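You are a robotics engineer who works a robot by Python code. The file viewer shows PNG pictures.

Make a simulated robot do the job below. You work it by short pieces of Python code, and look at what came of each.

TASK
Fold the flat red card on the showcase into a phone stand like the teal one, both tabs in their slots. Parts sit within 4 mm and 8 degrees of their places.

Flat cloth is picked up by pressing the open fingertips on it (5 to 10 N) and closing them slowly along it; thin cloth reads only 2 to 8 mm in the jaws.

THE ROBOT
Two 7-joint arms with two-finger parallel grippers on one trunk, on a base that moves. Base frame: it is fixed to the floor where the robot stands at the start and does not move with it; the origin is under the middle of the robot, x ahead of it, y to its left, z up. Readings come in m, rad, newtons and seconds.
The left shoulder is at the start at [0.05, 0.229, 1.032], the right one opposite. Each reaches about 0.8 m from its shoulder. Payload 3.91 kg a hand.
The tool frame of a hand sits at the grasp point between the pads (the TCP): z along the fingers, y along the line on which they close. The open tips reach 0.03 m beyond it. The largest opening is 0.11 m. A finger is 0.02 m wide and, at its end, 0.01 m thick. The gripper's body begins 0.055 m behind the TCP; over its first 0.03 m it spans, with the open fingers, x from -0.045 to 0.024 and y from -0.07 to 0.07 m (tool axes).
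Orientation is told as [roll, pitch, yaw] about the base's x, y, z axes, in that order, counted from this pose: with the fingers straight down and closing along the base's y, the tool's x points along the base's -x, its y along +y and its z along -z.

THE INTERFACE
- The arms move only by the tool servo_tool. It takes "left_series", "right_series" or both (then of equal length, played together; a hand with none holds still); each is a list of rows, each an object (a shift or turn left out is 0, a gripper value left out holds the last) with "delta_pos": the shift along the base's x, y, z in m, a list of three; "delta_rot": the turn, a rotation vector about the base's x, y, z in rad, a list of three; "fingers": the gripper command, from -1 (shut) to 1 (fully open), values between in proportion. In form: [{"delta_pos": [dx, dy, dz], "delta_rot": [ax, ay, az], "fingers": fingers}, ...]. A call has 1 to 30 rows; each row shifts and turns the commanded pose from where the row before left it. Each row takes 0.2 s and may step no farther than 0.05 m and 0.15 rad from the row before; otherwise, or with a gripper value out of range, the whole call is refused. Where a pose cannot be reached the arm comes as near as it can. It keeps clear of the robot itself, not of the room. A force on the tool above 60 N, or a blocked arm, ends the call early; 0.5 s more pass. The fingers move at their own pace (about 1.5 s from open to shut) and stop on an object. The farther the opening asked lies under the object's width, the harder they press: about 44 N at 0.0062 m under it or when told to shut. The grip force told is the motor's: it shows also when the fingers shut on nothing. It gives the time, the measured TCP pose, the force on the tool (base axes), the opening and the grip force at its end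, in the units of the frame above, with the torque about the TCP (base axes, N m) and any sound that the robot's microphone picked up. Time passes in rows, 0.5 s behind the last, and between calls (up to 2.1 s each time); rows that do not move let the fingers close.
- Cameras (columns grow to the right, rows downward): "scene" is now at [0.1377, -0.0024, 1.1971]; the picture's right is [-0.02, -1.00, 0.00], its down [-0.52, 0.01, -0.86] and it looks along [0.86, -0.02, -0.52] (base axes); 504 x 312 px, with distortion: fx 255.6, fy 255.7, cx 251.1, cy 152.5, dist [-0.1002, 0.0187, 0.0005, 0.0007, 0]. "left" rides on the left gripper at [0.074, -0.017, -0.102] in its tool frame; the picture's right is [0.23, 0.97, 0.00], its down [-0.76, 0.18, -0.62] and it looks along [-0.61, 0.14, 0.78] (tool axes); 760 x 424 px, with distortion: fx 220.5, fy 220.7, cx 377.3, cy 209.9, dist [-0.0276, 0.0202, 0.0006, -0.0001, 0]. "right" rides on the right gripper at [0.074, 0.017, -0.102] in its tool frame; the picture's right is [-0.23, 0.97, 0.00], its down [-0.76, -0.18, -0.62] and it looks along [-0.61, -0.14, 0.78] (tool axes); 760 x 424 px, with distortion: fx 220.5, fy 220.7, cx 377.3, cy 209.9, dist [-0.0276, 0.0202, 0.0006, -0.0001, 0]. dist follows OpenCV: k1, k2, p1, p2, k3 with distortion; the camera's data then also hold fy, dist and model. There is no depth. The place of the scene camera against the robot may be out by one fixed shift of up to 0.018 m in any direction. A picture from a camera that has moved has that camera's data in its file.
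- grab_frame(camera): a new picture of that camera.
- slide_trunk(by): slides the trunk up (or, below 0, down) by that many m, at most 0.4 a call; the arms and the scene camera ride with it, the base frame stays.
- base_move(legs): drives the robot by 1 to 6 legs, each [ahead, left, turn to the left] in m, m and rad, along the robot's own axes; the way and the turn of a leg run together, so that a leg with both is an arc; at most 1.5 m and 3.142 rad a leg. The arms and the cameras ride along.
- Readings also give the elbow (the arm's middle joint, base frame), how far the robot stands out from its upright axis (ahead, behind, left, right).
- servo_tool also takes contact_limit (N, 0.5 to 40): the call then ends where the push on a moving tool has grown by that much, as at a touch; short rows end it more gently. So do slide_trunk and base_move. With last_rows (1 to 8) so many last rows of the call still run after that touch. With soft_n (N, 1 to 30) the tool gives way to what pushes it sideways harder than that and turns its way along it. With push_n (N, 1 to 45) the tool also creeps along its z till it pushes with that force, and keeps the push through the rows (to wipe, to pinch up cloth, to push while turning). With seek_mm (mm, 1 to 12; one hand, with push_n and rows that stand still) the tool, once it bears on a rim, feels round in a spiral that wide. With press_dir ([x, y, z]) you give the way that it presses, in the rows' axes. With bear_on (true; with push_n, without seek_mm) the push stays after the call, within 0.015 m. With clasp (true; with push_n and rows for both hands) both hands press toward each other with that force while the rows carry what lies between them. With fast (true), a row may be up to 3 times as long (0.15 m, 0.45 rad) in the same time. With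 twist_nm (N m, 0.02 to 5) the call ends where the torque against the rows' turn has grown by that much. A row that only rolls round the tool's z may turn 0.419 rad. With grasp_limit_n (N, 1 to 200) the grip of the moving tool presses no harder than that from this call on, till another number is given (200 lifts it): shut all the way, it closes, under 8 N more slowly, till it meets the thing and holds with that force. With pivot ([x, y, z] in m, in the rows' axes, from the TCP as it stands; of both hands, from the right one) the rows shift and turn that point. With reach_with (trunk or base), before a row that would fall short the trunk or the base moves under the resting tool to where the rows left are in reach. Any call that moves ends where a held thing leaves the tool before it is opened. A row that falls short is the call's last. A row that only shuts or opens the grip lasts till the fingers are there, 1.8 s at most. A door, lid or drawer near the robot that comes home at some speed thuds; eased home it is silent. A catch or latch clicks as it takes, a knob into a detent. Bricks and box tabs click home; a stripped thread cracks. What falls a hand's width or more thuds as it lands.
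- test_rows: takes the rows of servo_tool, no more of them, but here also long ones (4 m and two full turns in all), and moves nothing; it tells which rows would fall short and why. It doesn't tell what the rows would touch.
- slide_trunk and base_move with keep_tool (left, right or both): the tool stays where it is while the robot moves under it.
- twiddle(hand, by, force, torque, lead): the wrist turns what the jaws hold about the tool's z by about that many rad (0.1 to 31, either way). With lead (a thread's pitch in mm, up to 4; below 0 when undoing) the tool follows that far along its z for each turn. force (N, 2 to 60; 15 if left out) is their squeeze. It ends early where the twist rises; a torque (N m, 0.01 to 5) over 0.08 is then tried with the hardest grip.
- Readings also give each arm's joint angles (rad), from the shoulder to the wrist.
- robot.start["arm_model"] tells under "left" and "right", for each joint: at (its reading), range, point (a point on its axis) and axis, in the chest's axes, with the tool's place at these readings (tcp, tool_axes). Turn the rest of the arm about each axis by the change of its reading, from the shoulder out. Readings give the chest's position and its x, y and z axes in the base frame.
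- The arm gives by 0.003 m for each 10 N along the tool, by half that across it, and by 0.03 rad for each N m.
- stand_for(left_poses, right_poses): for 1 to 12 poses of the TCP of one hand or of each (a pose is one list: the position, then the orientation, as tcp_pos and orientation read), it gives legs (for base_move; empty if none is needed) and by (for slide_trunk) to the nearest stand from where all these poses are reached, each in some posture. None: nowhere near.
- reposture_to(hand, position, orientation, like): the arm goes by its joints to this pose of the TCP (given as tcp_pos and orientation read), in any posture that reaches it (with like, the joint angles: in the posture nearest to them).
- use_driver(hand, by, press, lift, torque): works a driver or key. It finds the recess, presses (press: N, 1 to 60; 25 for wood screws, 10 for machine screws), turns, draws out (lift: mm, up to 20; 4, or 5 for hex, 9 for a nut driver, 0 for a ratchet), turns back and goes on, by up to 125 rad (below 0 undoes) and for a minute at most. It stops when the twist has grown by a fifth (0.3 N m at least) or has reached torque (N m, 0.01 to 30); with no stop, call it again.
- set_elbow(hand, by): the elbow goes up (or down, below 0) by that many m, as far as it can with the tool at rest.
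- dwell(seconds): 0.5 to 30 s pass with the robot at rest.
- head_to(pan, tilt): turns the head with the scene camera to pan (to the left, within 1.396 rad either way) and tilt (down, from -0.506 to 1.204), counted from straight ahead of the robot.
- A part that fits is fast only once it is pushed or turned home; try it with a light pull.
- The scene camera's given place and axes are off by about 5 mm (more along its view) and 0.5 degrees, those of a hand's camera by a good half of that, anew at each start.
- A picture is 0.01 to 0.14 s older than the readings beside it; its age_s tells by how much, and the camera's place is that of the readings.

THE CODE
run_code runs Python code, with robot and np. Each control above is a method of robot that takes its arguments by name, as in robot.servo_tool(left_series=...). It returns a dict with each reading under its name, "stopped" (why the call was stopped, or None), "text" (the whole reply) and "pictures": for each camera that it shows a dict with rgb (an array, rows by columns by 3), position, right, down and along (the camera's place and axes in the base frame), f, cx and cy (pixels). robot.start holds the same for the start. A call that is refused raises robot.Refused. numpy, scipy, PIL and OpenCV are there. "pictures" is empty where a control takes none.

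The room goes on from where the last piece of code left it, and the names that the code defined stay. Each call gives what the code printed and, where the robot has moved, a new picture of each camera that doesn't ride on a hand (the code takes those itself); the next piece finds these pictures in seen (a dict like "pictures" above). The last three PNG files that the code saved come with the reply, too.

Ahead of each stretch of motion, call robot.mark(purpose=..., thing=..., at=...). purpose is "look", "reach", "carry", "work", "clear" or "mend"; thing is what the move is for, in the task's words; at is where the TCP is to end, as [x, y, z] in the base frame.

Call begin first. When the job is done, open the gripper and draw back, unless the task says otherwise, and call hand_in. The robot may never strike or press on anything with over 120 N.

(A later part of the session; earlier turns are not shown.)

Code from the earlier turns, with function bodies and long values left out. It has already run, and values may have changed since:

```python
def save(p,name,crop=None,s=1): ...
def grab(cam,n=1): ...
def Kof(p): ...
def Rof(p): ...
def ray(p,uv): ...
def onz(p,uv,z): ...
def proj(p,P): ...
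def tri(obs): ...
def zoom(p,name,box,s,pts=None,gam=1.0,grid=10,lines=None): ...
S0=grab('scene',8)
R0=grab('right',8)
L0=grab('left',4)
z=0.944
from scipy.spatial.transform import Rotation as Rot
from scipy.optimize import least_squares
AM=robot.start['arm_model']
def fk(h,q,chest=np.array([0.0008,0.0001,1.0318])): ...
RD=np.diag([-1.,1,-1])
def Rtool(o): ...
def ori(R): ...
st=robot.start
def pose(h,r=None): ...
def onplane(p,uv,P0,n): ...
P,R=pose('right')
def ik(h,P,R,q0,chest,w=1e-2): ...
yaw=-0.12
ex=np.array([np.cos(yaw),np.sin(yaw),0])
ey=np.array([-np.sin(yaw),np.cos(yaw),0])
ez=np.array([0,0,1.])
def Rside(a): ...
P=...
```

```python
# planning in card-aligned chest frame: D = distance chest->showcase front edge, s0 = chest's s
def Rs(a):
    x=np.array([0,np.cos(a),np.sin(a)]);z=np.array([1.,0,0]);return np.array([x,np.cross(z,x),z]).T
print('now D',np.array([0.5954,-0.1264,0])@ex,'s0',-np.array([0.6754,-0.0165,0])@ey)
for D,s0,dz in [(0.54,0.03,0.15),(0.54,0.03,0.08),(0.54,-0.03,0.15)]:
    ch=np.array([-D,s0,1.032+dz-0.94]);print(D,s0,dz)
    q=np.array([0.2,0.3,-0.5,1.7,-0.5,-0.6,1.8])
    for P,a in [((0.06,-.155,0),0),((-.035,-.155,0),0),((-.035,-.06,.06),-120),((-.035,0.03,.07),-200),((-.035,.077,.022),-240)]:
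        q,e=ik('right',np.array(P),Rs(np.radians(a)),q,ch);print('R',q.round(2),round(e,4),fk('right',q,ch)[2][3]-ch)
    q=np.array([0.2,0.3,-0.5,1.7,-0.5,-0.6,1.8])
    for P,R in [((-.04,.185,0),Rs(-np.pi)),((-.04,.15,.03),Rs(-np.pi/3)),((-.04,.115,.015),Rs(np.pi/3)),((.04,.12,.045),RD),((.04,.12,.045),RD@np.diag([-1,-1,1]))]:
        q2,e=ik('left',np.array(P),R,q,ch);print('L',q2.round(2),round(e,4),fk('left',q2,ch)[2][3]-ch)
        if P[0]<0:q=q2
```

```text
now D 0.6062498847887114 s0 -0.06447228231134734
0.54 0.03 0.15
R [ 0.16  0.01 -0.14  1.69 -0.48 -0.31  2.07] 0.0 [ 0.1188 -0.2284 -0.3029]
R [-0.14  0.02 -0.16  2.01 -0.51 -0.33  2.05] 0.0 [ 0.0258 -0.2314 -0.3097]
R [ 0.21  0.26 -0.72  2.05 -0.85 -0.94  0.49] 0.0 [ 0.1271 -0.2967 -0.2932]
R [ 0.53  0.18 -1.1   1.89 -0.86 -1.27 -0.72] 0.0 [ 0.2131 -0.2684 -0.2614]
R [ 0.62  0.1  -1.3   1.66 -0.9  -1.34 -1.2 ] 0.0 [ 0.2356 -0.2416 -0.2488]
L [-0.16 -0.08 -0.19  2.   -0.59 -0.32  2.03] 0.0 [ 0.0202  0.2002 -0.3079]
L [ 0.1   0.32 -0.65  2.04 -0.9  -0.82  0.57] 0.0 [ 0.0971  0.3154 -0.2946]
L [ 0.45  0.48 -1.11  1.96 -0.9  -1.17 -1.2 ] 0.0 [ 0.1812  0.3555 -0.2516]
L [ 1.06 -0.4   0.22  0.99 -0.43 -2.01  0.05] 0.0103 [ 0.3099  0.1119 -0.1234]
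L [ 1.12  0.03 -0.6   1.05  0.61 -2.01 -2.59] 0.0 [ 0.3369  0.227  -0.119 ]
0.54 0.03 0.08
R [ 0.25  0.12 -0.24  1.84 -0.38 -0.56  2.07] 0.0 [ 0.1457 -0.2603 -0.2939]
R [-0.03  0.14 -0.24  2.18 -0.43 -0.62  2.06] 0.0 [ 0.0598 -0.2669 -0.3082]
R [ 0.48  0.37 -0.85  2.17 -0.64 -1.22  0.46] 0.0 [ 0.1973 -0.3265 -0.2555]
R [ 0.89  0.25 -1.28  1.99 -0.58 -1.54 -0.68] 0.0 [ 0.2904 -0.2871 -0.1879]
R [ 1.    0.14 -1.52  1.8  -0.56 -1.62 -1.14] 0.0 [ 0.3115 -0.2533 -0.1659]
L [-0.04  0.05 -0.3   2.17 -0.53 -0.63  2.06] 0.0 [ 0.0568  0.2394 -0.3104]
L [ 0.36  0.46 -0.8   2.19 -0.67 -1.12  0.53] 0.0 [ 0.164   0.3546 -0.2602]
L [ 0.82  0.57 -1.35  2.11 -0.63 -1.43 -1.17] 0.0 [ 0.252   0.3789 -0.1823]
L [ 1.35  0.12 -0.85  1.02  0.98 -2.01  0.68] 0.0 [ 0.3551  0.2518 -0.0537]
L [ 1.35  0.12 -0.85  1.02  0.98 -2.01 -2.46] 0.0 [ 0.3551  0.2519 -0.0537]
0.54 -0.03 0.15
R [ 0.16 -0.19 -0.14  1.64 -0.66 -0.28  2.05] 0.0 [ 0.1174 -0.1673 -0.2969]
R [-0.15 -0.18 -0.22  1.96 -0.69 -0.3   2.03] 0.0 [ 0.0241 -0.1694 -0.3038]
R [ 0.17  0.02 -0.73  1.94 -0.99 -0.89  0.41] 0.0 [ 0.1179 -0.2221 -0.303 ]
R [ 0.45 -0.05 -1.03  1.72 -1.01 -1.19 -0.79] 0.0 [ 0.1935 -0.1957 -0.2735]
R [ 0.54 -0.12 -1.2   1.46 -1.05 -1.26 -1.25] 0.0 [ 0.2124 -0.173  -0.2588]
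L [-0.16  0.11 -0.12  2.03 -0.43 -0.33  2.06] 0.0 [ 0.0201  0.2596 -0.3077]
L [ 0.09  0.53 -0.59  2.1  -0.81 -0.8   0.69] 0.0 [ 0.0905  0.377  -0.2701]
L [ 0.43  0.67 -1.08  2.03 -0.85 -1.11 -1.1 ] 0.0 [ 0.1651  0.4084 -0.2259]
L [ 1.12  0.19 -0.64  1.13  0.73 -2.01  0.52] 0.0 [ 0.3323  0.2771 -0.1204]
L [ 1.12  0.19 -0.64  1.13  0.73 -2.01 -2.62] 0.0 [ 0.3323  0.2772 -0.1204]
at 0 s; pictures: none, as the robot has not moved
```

```python
def show(r,hs=('left','right')):
    global st
    st=r
    print('t',r['time'],'stopped',r['stopped'])
    for h in hs:
        print(h,r[h+'_tcp_pos'],r[h+'_orientation'],'F',r[h+'_ft_force'],'T',r[h+'_torque'],'gap',r[h+'_finger_gap'],r[h+'_finger_force'],'q',r[h+'_joint angles'])
    for k in r:
        if k not in robot.start: print(k,r[k])
robot.mark(purpose='reach',thing='flat red card',at=[0.46,-0.10,1.405])
r=robot.base_move(legs=[[0.07,0.07,-0.12]]);print(r['text'])
r=robot.slide_trunk(by=0.15)
r=robot.head_to(pan=0.0,tilt=0.75);print(r['text']);st=r
S1=grab('scene',8);R1=grab('right',8);L1=grab('left',8)
save(S1,'a.png',s=3);save(R1,'b.png',s=2);save(L1,'c.png',s=2)
```

```text
time: 1.5
left_tcp_pos: [0.4745, 0.1777, 1.2034]
left_orientation: [0.0, 0.001, -0.118]
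left_ft_force: [-0.2, -0.9, -0.3]
left_torque: [0.03, -0.01, -0.05]
left_finger_gap: 0.1099
left_finger_force: 0.0
left_joint angles: [2.501, 0.529, -1.74, 1.375, -0.813, 2.011, -2.189]
left_elbow: [0.3356, 0.4047, 1.2519]
right_tcp_pos: [0.4562, -0.0999, 1.2552]
right_orientation: [-0.003, -0.001, -0.119]
right_ft_force: [0.2, -0.2, 1.3]
right_torque: [-0.02, -0.04, 0.02]
right_finger_gap: 0.1102
right_finger_force: 0.0
right_joint angles: [2.683, 0.232, -2.087, 1.016, -0.569, 2.011, -2.419]
right_elbow: [0.2303, -0.2392, 1.3056]
trunk travel left (down, up): [-0.252, 0.251]
robot x, y, heading: [0.0718, 0.0624, -0.119]
stands out: [0.448, 0.295, 0.436, 0.358]
chest position: [0.0735, 0.0645, 1.0314]
chest axes: [[0.9931, -0.1172, -0.0001], [0.1172, 0.9931, -0.0003], [0.0002, 0.0003, 1.0]]
head pan, tilt: [-0.023, 0.543]
time: 5.0
left_tcp_pos: [0.474, 0.1779, 1.3524]
left_orientation: [0.0, -0.001, -0.118]
left_ft_force: [0.5, 0.4, 0.7]
left_torque: [-0.02, -0.02, 0.02]
left_finger_gap: 0.1099
left_finger_force: 0.1
left_joint angles: [2.503, 0.529, -1.742, 1.377, -0.813, 2.009, -2.189]
left_elbow: [0.3325, 0.403, 1.4017]
right_tcp_pos: [0.4572, -0.1002, 1.4041]
right_orientation: [0.0, 0.0, -0.119]
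right_ft_force: [-0.2, 0.6, -0.2]
right_torque: [-0.01, -0.02, 0.01]
right_finger_gap: 0.1102
right_finger_force: 0.0
right_joint angles: [2.684, 0.234, -2.091, 1.018, -0.567, 2.009, -2.419]
right_elbow: [0.2348, -0.2428, 1.4509]
trunk travel left (down, up): [-0.402, 0.101]
robot x, y, heading: [0.0722, 0.0627, -0.119]
stands out: [0.448, 0.295, 0.436, 0.358]
chest position: [0.0733, 0.0631, 1.1814]
chest axes: [[0.9931, -0.1174, 0.0], [0.1174, 0.9931, 0.0], [0.0, 0.0, 1.0]]
head pan, tilt: [0.002, 0.75]
at 5 s; pictures: scene, a.png, b.png, c.png
```

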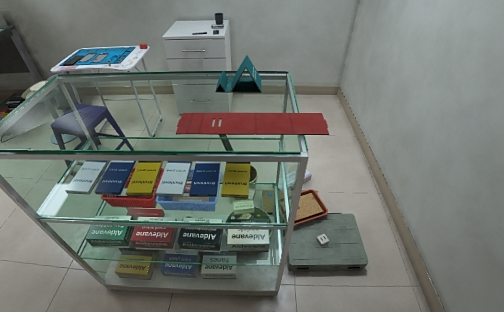

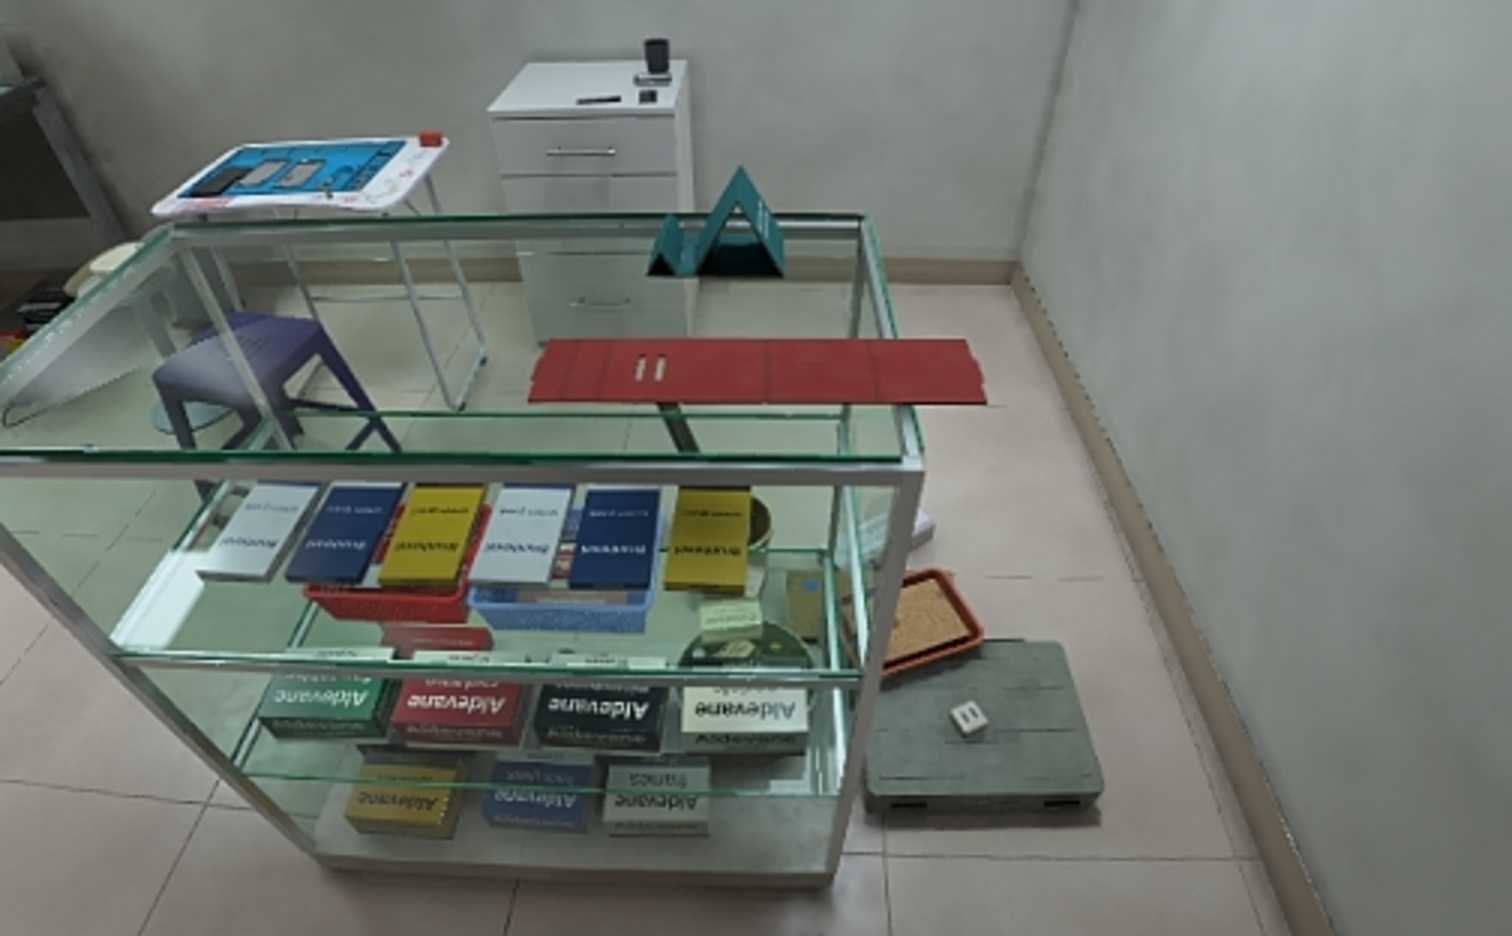

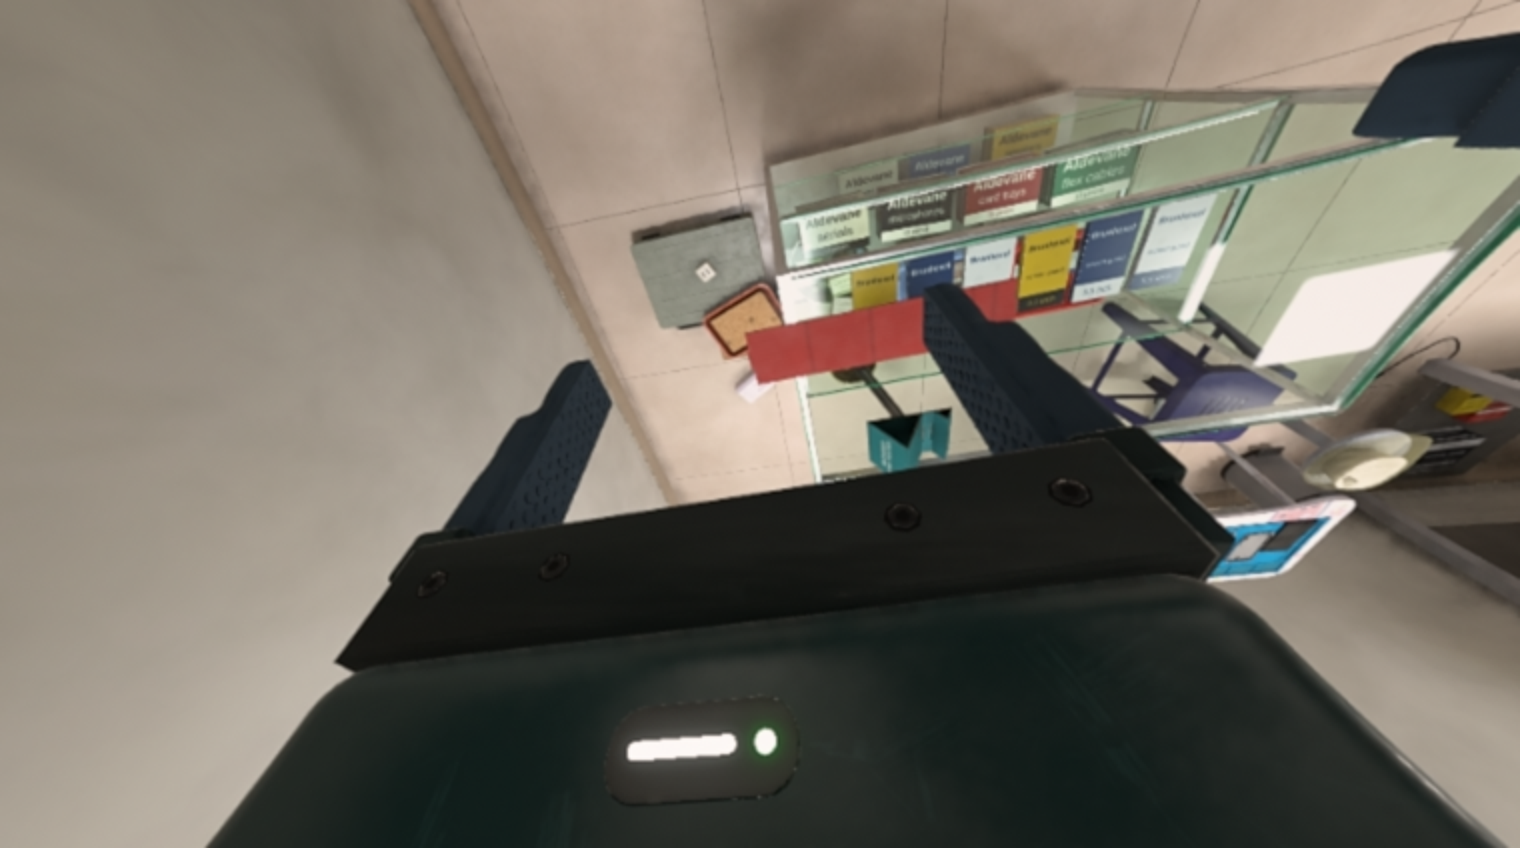

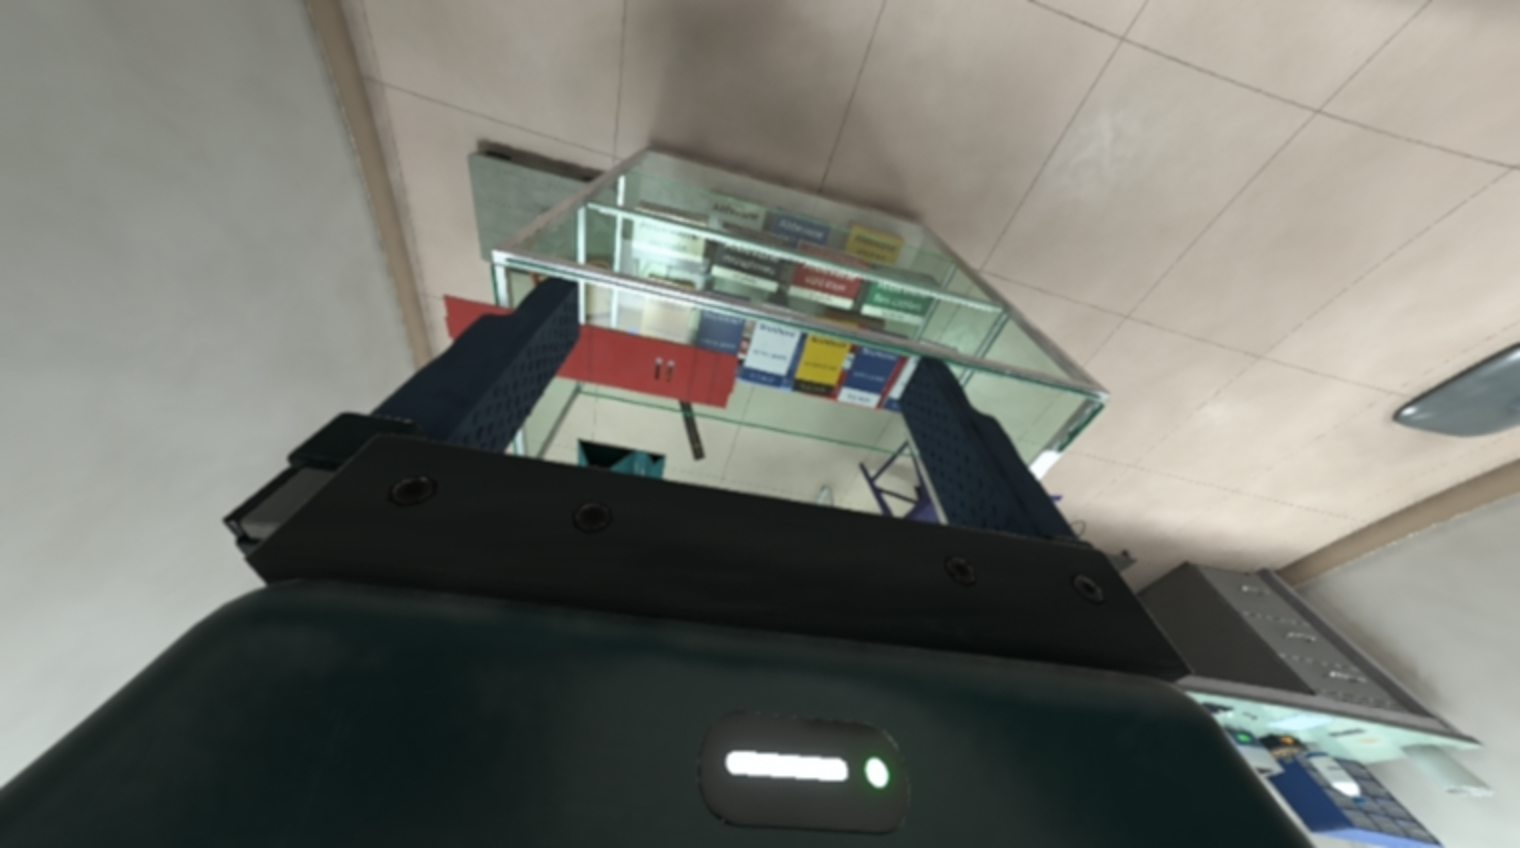

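```python
zoom(S1,'a.png',(165,100,340,170),8)
zoom(R1,'b.png',(365,115,520,240),8)
zoom(L1,'c.png',(215,115,385,215),8)
```

```text
at 5 s; pictures: a.png, b.png, c.png
```

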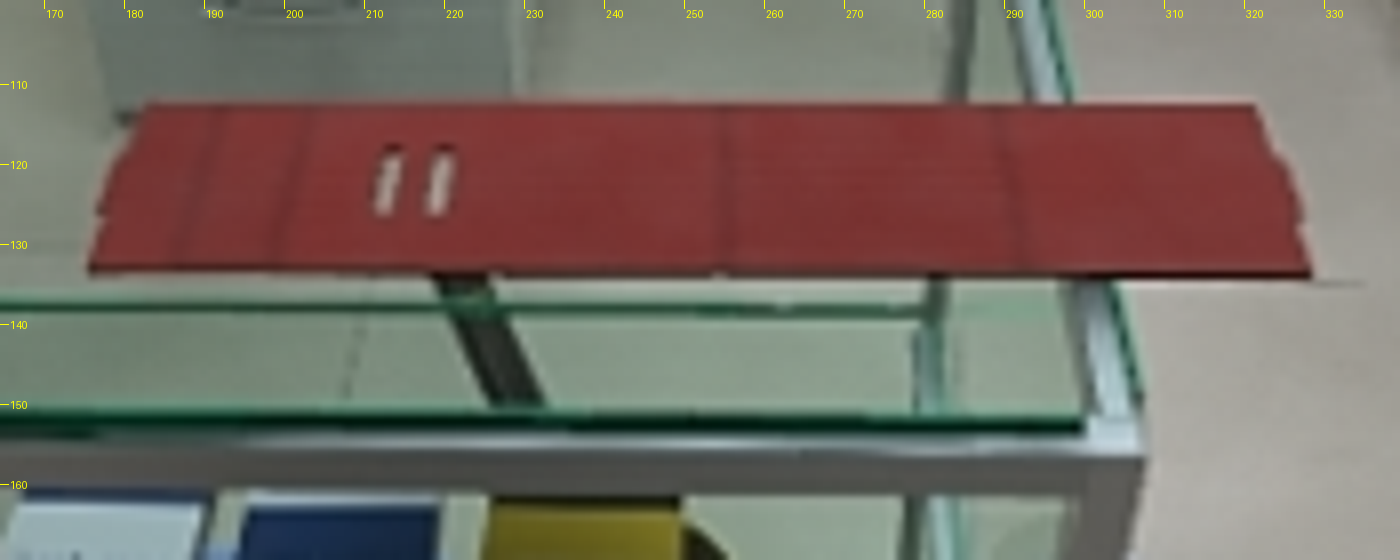

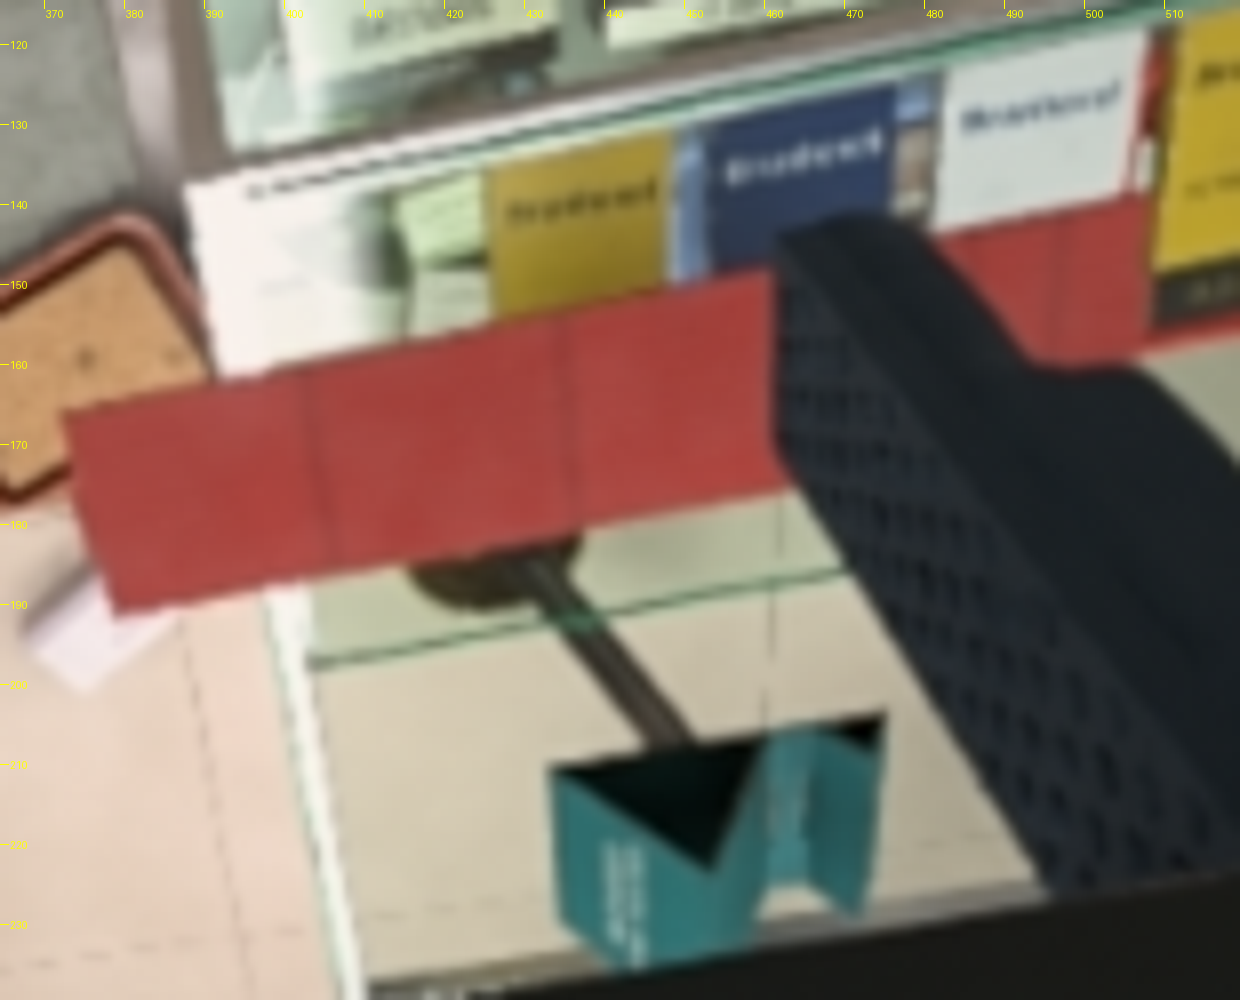

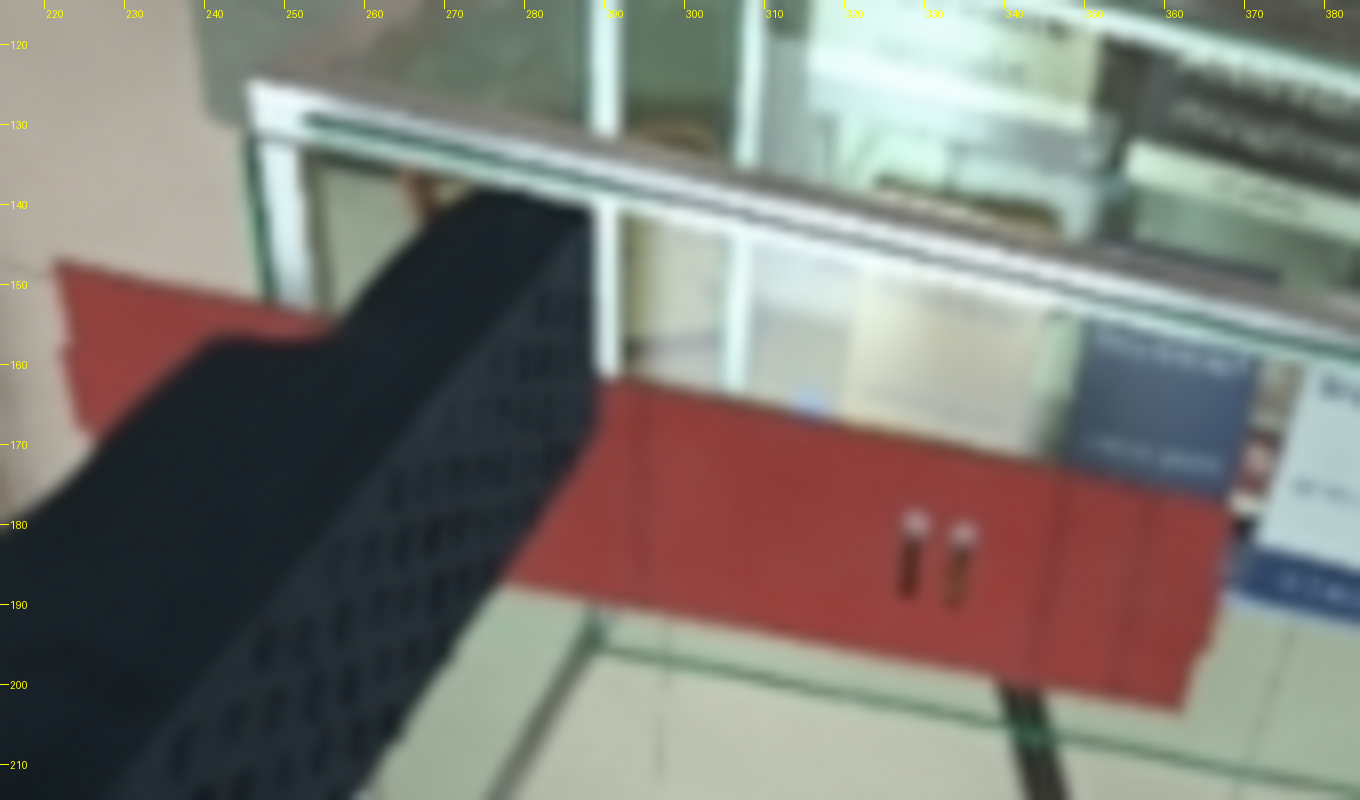

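```python
WM=np.array([ex,ey,ez]).T
W=lambda P:np.array(P)@WM
B=lambda w:np.array(w)@WM.T
obs={'nearR':[(S1,(328.3,133)),(R1,(372.2,166.2)),(L1,(221,147.2)),(R0,(373,212.8)),(L0,(181,198))],
'farR':[(S1,(321.3,112.4)),(R1,(378.5,191.7)),(R0,(376.8,238.3))],
'c4n':[(S1,(292.4,132.9)),(R1,(402.3,160.5)),(R0,(408.9,209.9))],
'c3n':[(S1,(255.6,132.8)),(R1,(434.6,154.2)),(L1,(294.3,163)),(R0,(445.9,207.2)),(L0,(270.3,220.7))],
'c3f':[(S1,(254.8,112.3)),(R1,(437,180.7)),(L1,(294.2,190.6))],
'nearL':[(S1,(175.4,132.3)),(L1,(368,177.8))],'farL':[(S1,(182.4,112.1)),(L1,(362.3,203.8))],
'corner':[(S1,(307.6,156.3)),(R1,(387.5,137.5)),(L1,(245.3,124))]}
for k,o in obs.items():
    X,e=tri(o);print(k,W(X),e, W(tri(o[1:])[0]) if len(o)>2 else '')
for uv in [(300,151.3),(170,150.7),(20,150)]: print(W(onz(S1,uv,.937)))
for uv in [(253,129.5),(384,158.3),(552,197)]: print(W(onz(L1,uv,.935)))
def chestof(r): return np.array(r['chest position']),np.array(r['chest axes']).T
def ikb(h,P,R,q0):
    c,A=chestof(st);return ik(h,(np.array(P)-c)@A,A.T@R,np.array(q0),np.zeros(3))
def mkrows(poses,P0,R0_):
    rows=[]
    for ps in poses:
        P,R=ps[0],ps[1]
        row={'delta_pos':(np.array(P)-P0).tolist(),'delta_rot':Rot.from_matrix(R@R0_.T).as_rotvec().tolist()}
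        if len(ps)>2 and ps[2] is not None: row['fingers']=float(ps[2])
        rows.append(row);P0=np.array(P);R0_=R
    return rows
def line(P0,R0_,P1,R1_,n=None,g=None,step=.04,ang=.13):
    rv=Rot.from_matrix(R1_@R0_.T).as_rotvec();P1=np.array(P1)
    n=n or int(max(1,np.ceil(np.linalg.norm(P1-P0)/step),np.ceil(np.linalg.norm(rv)/ang)))
    return [(P0+(P1-P0)*t,Rot.from_rotvec(rv*t).as_matrix()@R0_,g) for t in np.arange(1,n+1)/n]
G=lambda gap:gap/0.055-1
P,R=pose('right')
print(robot.test_rows(right_series=mkrows(line(P,R,B([0.55,-0.085,0.95]),Rside(0)),P,R))['text'])
```

```text
nearR [ 0.6725 -0.1092  0.9417] [array([-1.3,  0.7]), array([-0.8, -0.2]), array([-0.3,  0.4]), array([ 0.3, -0.1]), array([-1. ,  0.5])] [ 0.6733 -0.1089  0.9399]
farR [ 0.759  -0.1103  0.9452] [array([-0.7, -0.1]), array([-0.6, -0.2]), array([0. , 0.1])] [ 0.7636 -0.1101  0.94  ]
c4n [ 0.6732 -0.0229  0.9433] [array([-0.9, -0.1]), array([-0.7, -0.3]), array([-0.1,  0.4])] [ 0.6795 -0.0215  0.934 ]
c3n [0.6759 0.0662 0.9399] [array([-1.2,  0.3]), array([-0.9, -0.4]), array([-0.1,  0.4]), array([-0.1, -0.1]), array([-0.5,  0.6])] [0.6761 0.0669 0.9393]
c3f [0.7605 0.0668 0.9431] [array([-0.8, -0.2]), array([-0.8, -0.4]), array([-0.2,  0.4])] [0.7589 0.0681 0.9457]
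nearL [0.6715 0.2575 0.945 ] [array([-0.4,  0.2]), array([-0.4,  0.1])] 
farL [0.7616 0.2594 0.9425] [array([-0.4,  0.2]), array([-0.3,  0.1])] 
corner [ 0.6055 -0.0503  0.9299] [array([-1.2,  0.1]), array([-0.6, -0.3]), array([-0.6,  0.3])] [ 0.6056 -0.049   0.9297]
[ 0.6146 -0.0361  0.937 ]
[0.6155 0.2581 0.937 ]
[0.6175 0.6417 0.937 ]
[ 0.6113 -0.0302  0.935 ]
[0.6117 0.2871 0.935 ]
[0.6145 0.7899 0.935 ]
right hand would fall short: row 13, 14, 15, 16, 17 (row 13: joint 5 at its end (1 is at the shoulder); short by 0.022 m and 0.105 rad; another posture of the arm reaches the last pose; with reach_with the robot looks for a place from which the rows are in reach)
at 5 s; pictures: scene
```

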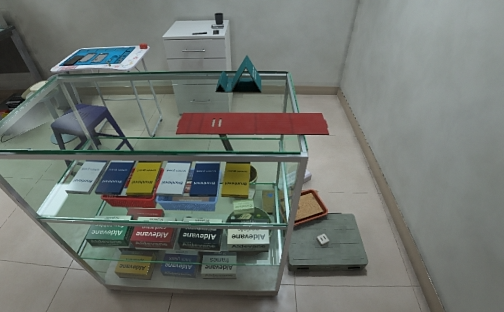

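```python
def fkb(h,q):
    c,A=chestof(st);p,R,pts=fk(h,q,np.zeros(3));return A@p+c,A@R,[A@x+c for x in pts]
def simpath(h,q1):
    q0=np.array(st[h+'_joint angles'])
    for t in np.linspace(0,1,11):
        p,R,pts=fkb(h,q0+(q1-q0)*t);print(round(t,1),W(p+R[:,2]*.03),W(R[:,2]),'wrist',W(pts[5]),'elb',W(pts[3]))
qR,e=ikb('right',B([0.53,-0.09,1.02]),Rside(0),[0.1,0.45,-0.5,2.1,-0.8,-0.8,2.3]);print(qR,e);simpath('right',qR)
qL,e=ikb('left',B([0.53,0.27,1.02]),Rside(-np.pi),[0.1,0.4,-0.5,2.1,-0.8,-0.8,2.3]);print(qL,e);simpath('left',qL)
```

```text
[-0.0118  0.3701 -0.4873  2.3057 -0.6826 -0.8498  2.4281] 1.1325945679841744e-06
0.0 [ 0.4654 -0.0453  1.3739] [ 0.0001  0.0011 -1.    ] wrist [ 0.4654 -0.0455  1.5939] elb [ 0.2598 -0.2121  1.4511]
0.1 [0.5039 0.0353 1.2761] [-0.0959  0.1991 -0.9753] wrist [ 0.5251 -0.0085  1.4907] elb [ 0.324  -0.2148  1.4047]
0.2 [0.5009 0.1169 1.1992] [-0.2213  0.4351 -0.8728] wrist [0.5497 0.0212 1.3912] elb [ 0.3738 -0.218   1.3434]
0.3 [0.4757 0.1884 1.1582] [-0.3294  0.6693 -0.666 ] wrist [0.5483 0.0411 1.3047] elb [ 0.4059 -0.2217  1.2717]
0.4 [0.4522 0.239  1.1541] [-0.3578  0.859  -0.3663] wrist [0.531  0.05   1.2345] elb [ 0.4185 -0.2259  1.1944]
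0.5 [0.4494 0.2599 1.1734] [-0.2578  0.9658 -0.0287] wrist [0.5062 0.0474 1.1796] elb [ 0.4106 -0.2307  1.1167]
0.6 [0.4742 0.246  1.1941] [-0.0205  0.9643  0.2641] wrist [0.4787 0.0339 1.1359] elb [ 0.383  -0.2359  1.0438]
0.7 [0.5182 0.1971 1.1944] [0.3109 0.8467 0.4318] wrist [0.4498 0.0109 1.0993] elb [ 0.3375 -0.2416  0.9808]
0.8 [0.5618 0.1181 1.1619] [0.6521 0.6252 0.429 ] wrist [ 0.4182 -0.0193  1.0675] elb [ 0.2773 -0.2477  0.9319]
0.9 [0.5815 0.0184 1.0986] [0.9064 0.3292 0.2648] wrist [ 0.382  -0.054   1.0403] elb [ 0.2066 -0.2542  0.9005]
1.0 [ 0.56 -0.09  1.02] [ 1. -0.  0.] wrist [ 0.34 -0.09  1.02] elb [ 0.1303 -0.2609  0.8889]
[-0.0559  0.4638 -0.3829  2.3261 -0.5876 -0.7912  2.4511] 2.39619733215638e-06
0.0 [0.4492 0.2326 1.3224] [ 0.0018 -0.0004 -1.    ] wrist [0.4487 0.2326 1.5424] elb [0.2826 0.4403 1.4022]
0.1 [0.4695 0.1506 1.2546] [-0.0841 -0.2551 -0.9633] wrist [0.488  0.2066 1.4665] elb [0.3321 0.4384 1.3552]
0.2 [0.4634 0.0735 1.21  ] [-0.2036 -0.5204 -0.8293] wrist [0.5082 0.188  1.3924] elb [0.3687 0.4367 1.2973]
0.3 [0.4476 0.0114 1.1945] [-0.2983 -0.7526 -0.587 ] wrist [0.5133 0.177  1.3237] elb [0.39   0.4353 1.2319]
0.4 [ 0.4397 -0.0275  1.2036] [-0.307  -0.9141 -0.2651] wrist [0.5072 0.1737 1.2619] elb [0.3945 0.4342 1.163 ]
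0.5 [ 0.4512 -0.0378  1.223 ] [-0.191  -0.9789  0.0728] wrist [0.4932 0.1776 1.207 ] elb [0.3819 0.4334 1.095 ]
0.6 [ 0.4836 -0.0181  1.2345] [ 0.0476 -0.9367  0.3468] wrist [0.4731 0.188  1.1582] elb [0.3527 0.4328 1.0319]
0.7 [0.5277 0.0293 1.2223] [ 0.3634 -0.7934  0.4883] wrist [0.4477 0.2039 1.1149] elb [0.3087 0.4324 0.9777]
0.8 [0.5667 0.0987 1.1786] [ 0.6798 -0.5689  0.4628] wrist [0.4171 0.2238 1.0768] elb [0.2524 0.4323 0.9361]
0.9 [0.5821 0.182  1.1067] [ 0.9136 -0.293   0.282 ] wrist [0.3811 0.2464 1.0447] elb [0.1872 0.4323 0.9096]
1.0 [0.56 0.27 1.02] [1. 0. 0.] wrist [0.34   0.27   1.0201] elb [0.1173 0.4325 0.9002]
at 5 s; pictures: none, as the robot has not moved
```

```python
tgt=B([0.53,-0.09,1.0])
robot.mark(purpose='reach',thing='flat red card (overhanging end)',at=B([0.662,-0.085,0.939]).tolist())
r=robot.reposture_to(hand='right',position=tgt.tolist(),orientation=ori(Rside(0)).tolist(),like=qR.tolist());show(r)
R2=grab('right',8);S2=grab('scene',4);L2=grab('left',4)
save(R2,'b.png',s=2);save(S2,'a.png',s=3);save(L2,'c.png',s=2)
print(W(pose('right')[0]),pose('right')[1].T@WM)
```

```text
t 9.6 stopped None
left [0.4741, 0.1779, 1.3525] [0.0, 0.001, -0.118] F [-0.5, 0.4, -0.5] T [0.01, -0.01, 0.01] gap 0.1099 0.0 q [2.503, 0.529, -1.744, 1.379, -0.813, 2.007, -2.189]
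right [0.5151, -0.1528, 0.9998] [1.57, -0.003, -1.691] F [-0.3, 0.6, 0.2] T [-0.03, 0.03, 0.04] gap 0.1102 0.0 q [1.23, 0.829, -1.944, 2.26, 2.545, 1.573, 0.304]
[ 0.5297 -0.09    0.9998] [[ 0.0002  1.     -0.003 ]
 [ 0.0008  0.003   1.    ]
 [ 1.     -0.0002 -0.0008]]
at 10 s; pictures: scene, b.png, a.png, c.png
```

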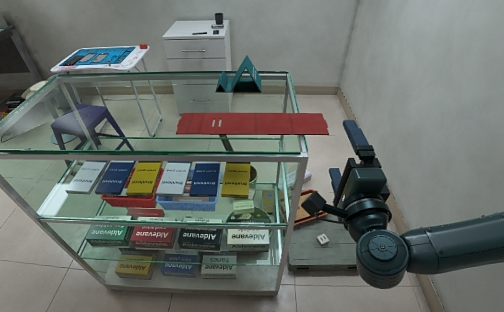

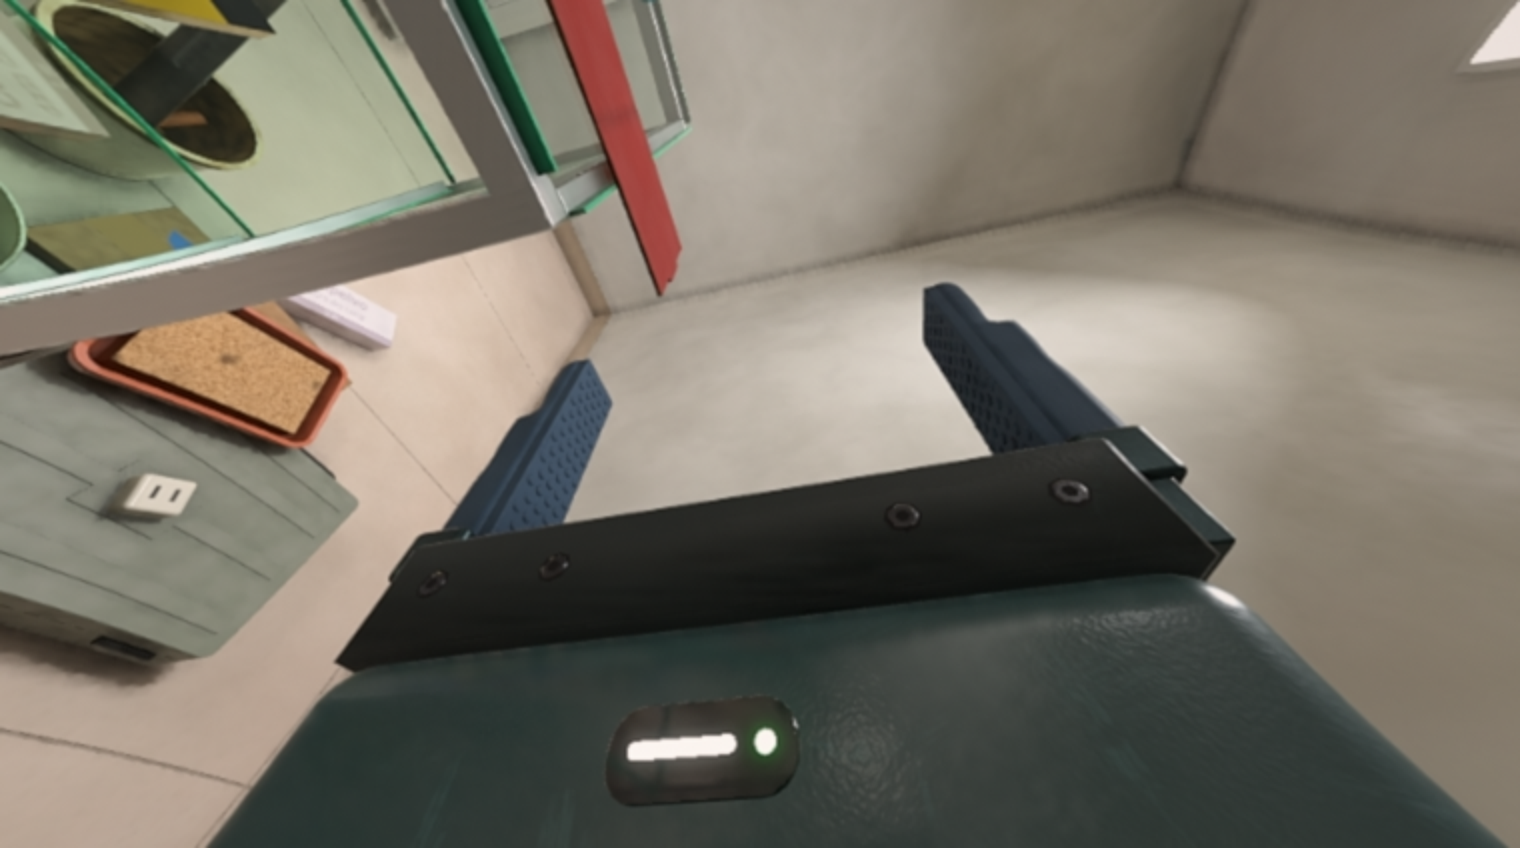

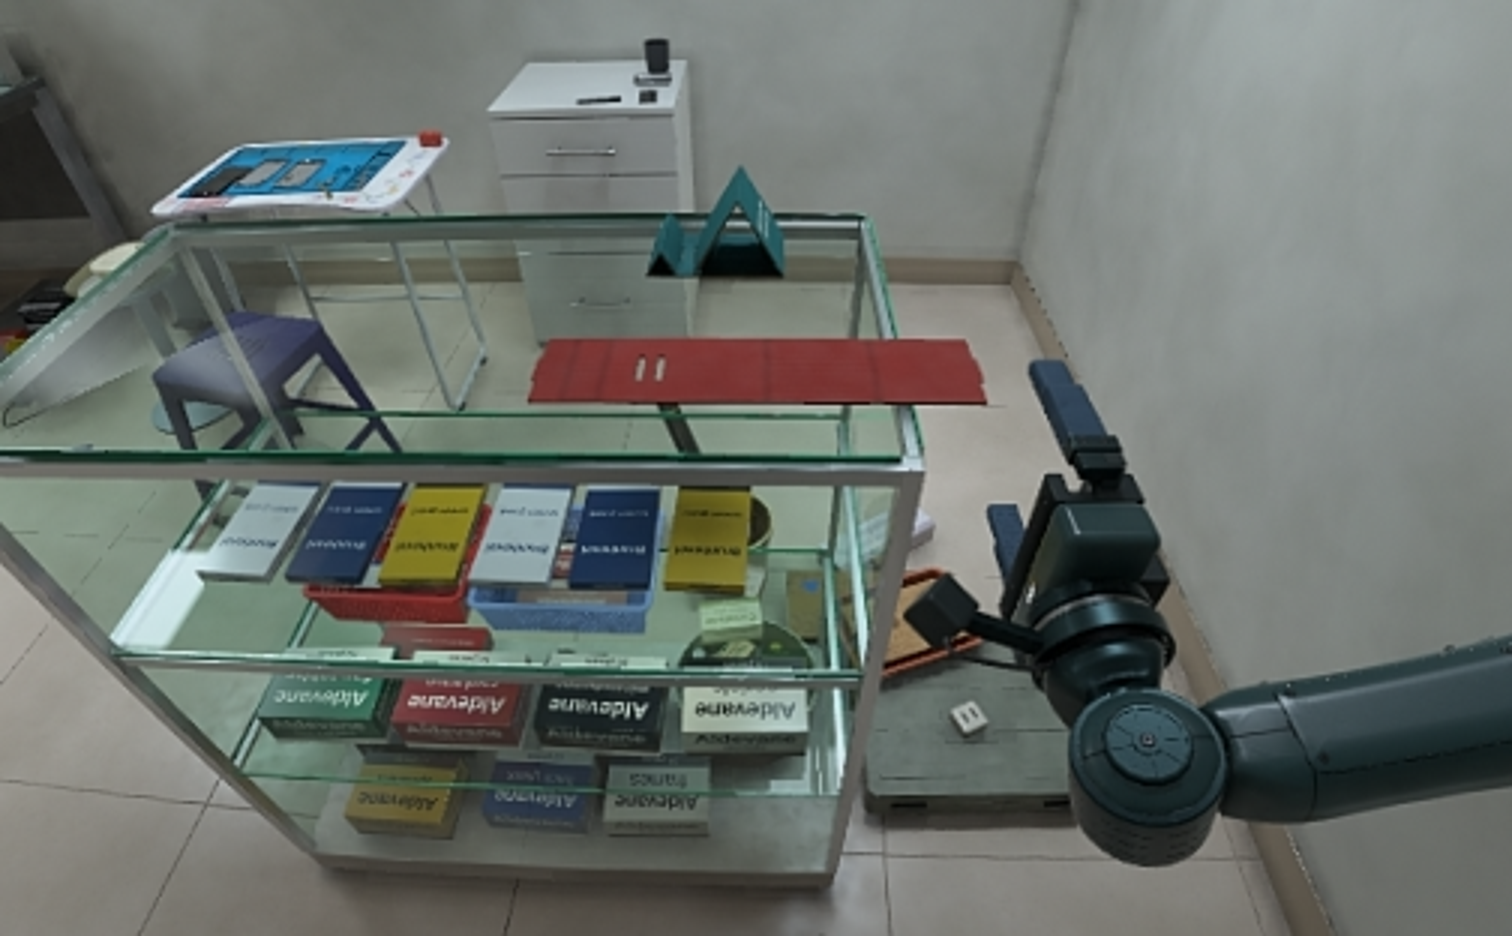

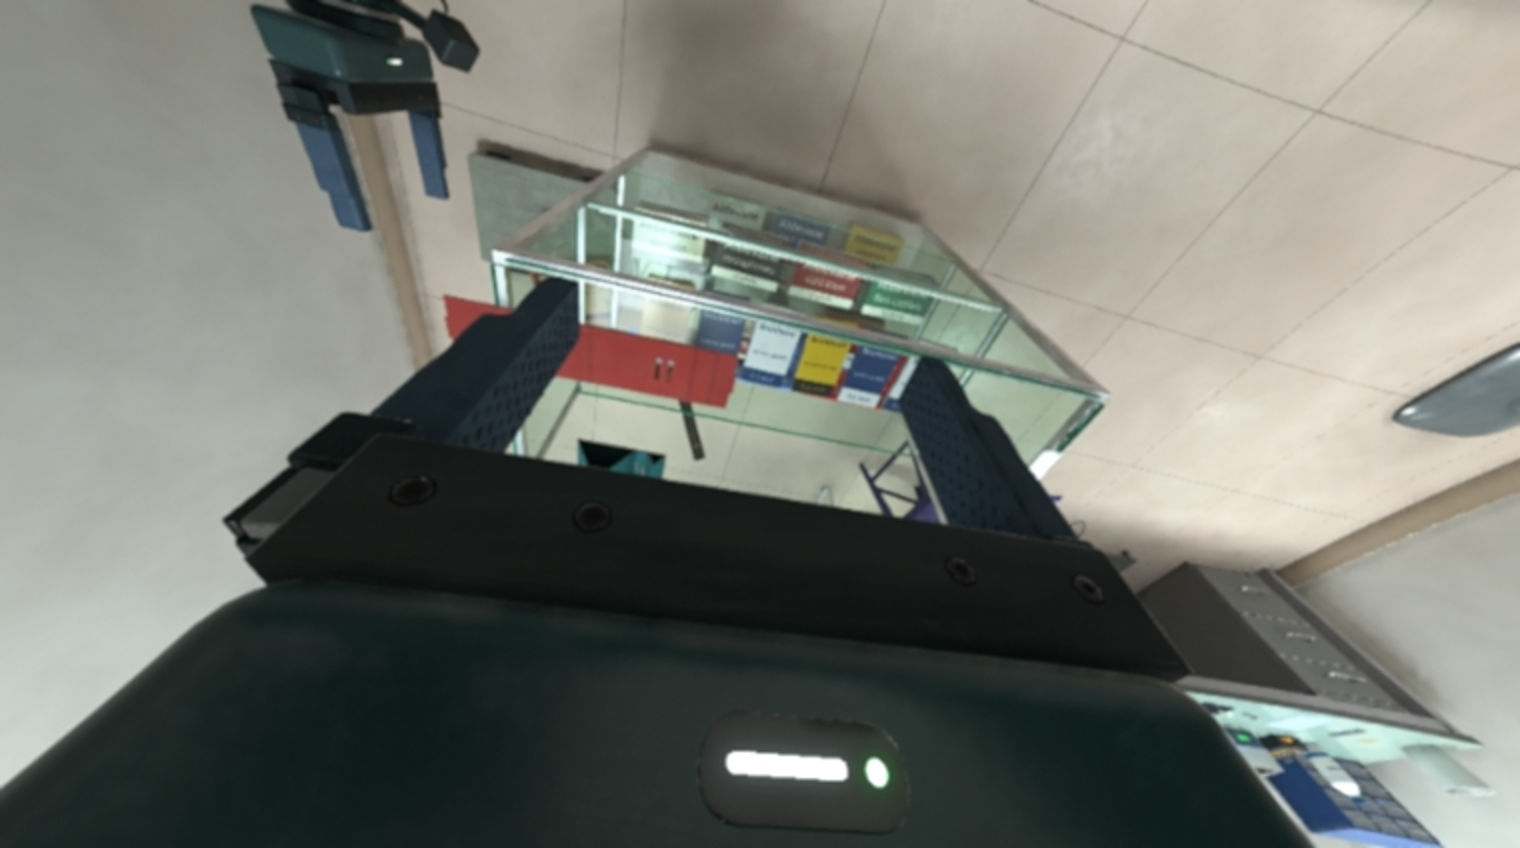

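```python
def sweep(h,P,R,q0):
    c,A=chestof(st);lo,hi=np.array(AM[h]['range']).T;lo=lo.copy();hi=hi.copy();lo[6]=-7;hi[6]=7
    Pc=(np.array(P)-c)@A;Rc=A.T@R
    for ze in np.arange(-0.28,0.2,0.06):
        def f(q):
            p,r,pts=fk(h,q,np.zeros(3));return np.r_[p-Pc,0.3*Rot.from_matrix(r@Rc.T).as_rotvec(),0.05*(pts[3][2]-ze)]
        s=least_squares(f,q0,bounds=(lo,hi));print(round(ze+c[2],2),s.x.round(2),np.abs(s.fun).max().round(4))
sweep('right',B([0.57,0.145,0.962]),Rside(np.radians(-240)),np.array([1.23,.3,-1.9,1.8,2.5,1.57,-3.8]))
print();sweep('right',B([0.57,-0.085,0.94]),Rside(0),np.array(st['right_joint angles']))
zoom(R2,'a.png',(240,0,370,160),7)
```

```text
0.9 [ 0.4  -0.08 -1.05  1.58  2.02  1.13 -4.48] 0.0
0.96 [ 0.78  0.05 -1.46  1.58  2.35  1.47 -4.24] 0.0
1.02 [ 1.04  0.04 -1.75  1.58  2.61  1.63 -4.02] 0.0
1.08 [ 1.26 -0.02 -1.98  1.58  2.86  1.73 -3.81] 0.0001
1.14 [ 1.26 -0.02 -1.98  1.58  2.86  1.73 -3.81] 0.0031
1.2 [ 1.26 -0.02 -1.98  1.58  2.86  1.73 -3.81] 0.0061
1.26 [ 1.26 -0.02 -1.98  1.58  2.86  1.73 -3.8 ] 0.0091
1.32 [ 1.26 -0.02 -1.98  1.58  2.86  1.73 -3.8 ] 0.0121
1.38 [ 1.26 -0.02 -1.98  1.58  2.86  1.73 -3.8 ] 0.0151

0.9 [ 0.09  0.46 -0.65  1.99  2.2   0.78 -0.27] 0.0
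0.96 [ 0.44  0.71 -1.1   1.99  2.26  1.09  0.02] 0.0
1.02 [ 0.82  0.78 -1.56  1.99  2.37  1.31  0.24] 0.0
1.08 [ 1.18  0.72 -2.    1.99  2.5   1.49  0.46] 0.0
1.14 [ 1.48  0.55 -2.37  1.99  2.69  1.65  0.71] 0.0
1.2 [ 1.62  0.4  -2.57  1.99  2.83  1.72  0.9 ] 0.0012
1.26 [ 1.62  0.4  -2.57  1.99  2.84  1.72  0.9 ] 0.0042
1.32 [ 1.62  0.4  -2.57  1.99  2.84  1.72  0.9 ] 0.0072
1.38 [ 1.62  0.4  -2.57  1.99  2.84  1.72  0.9 ] 0.0102
at 10 s; pictures: a.png
```

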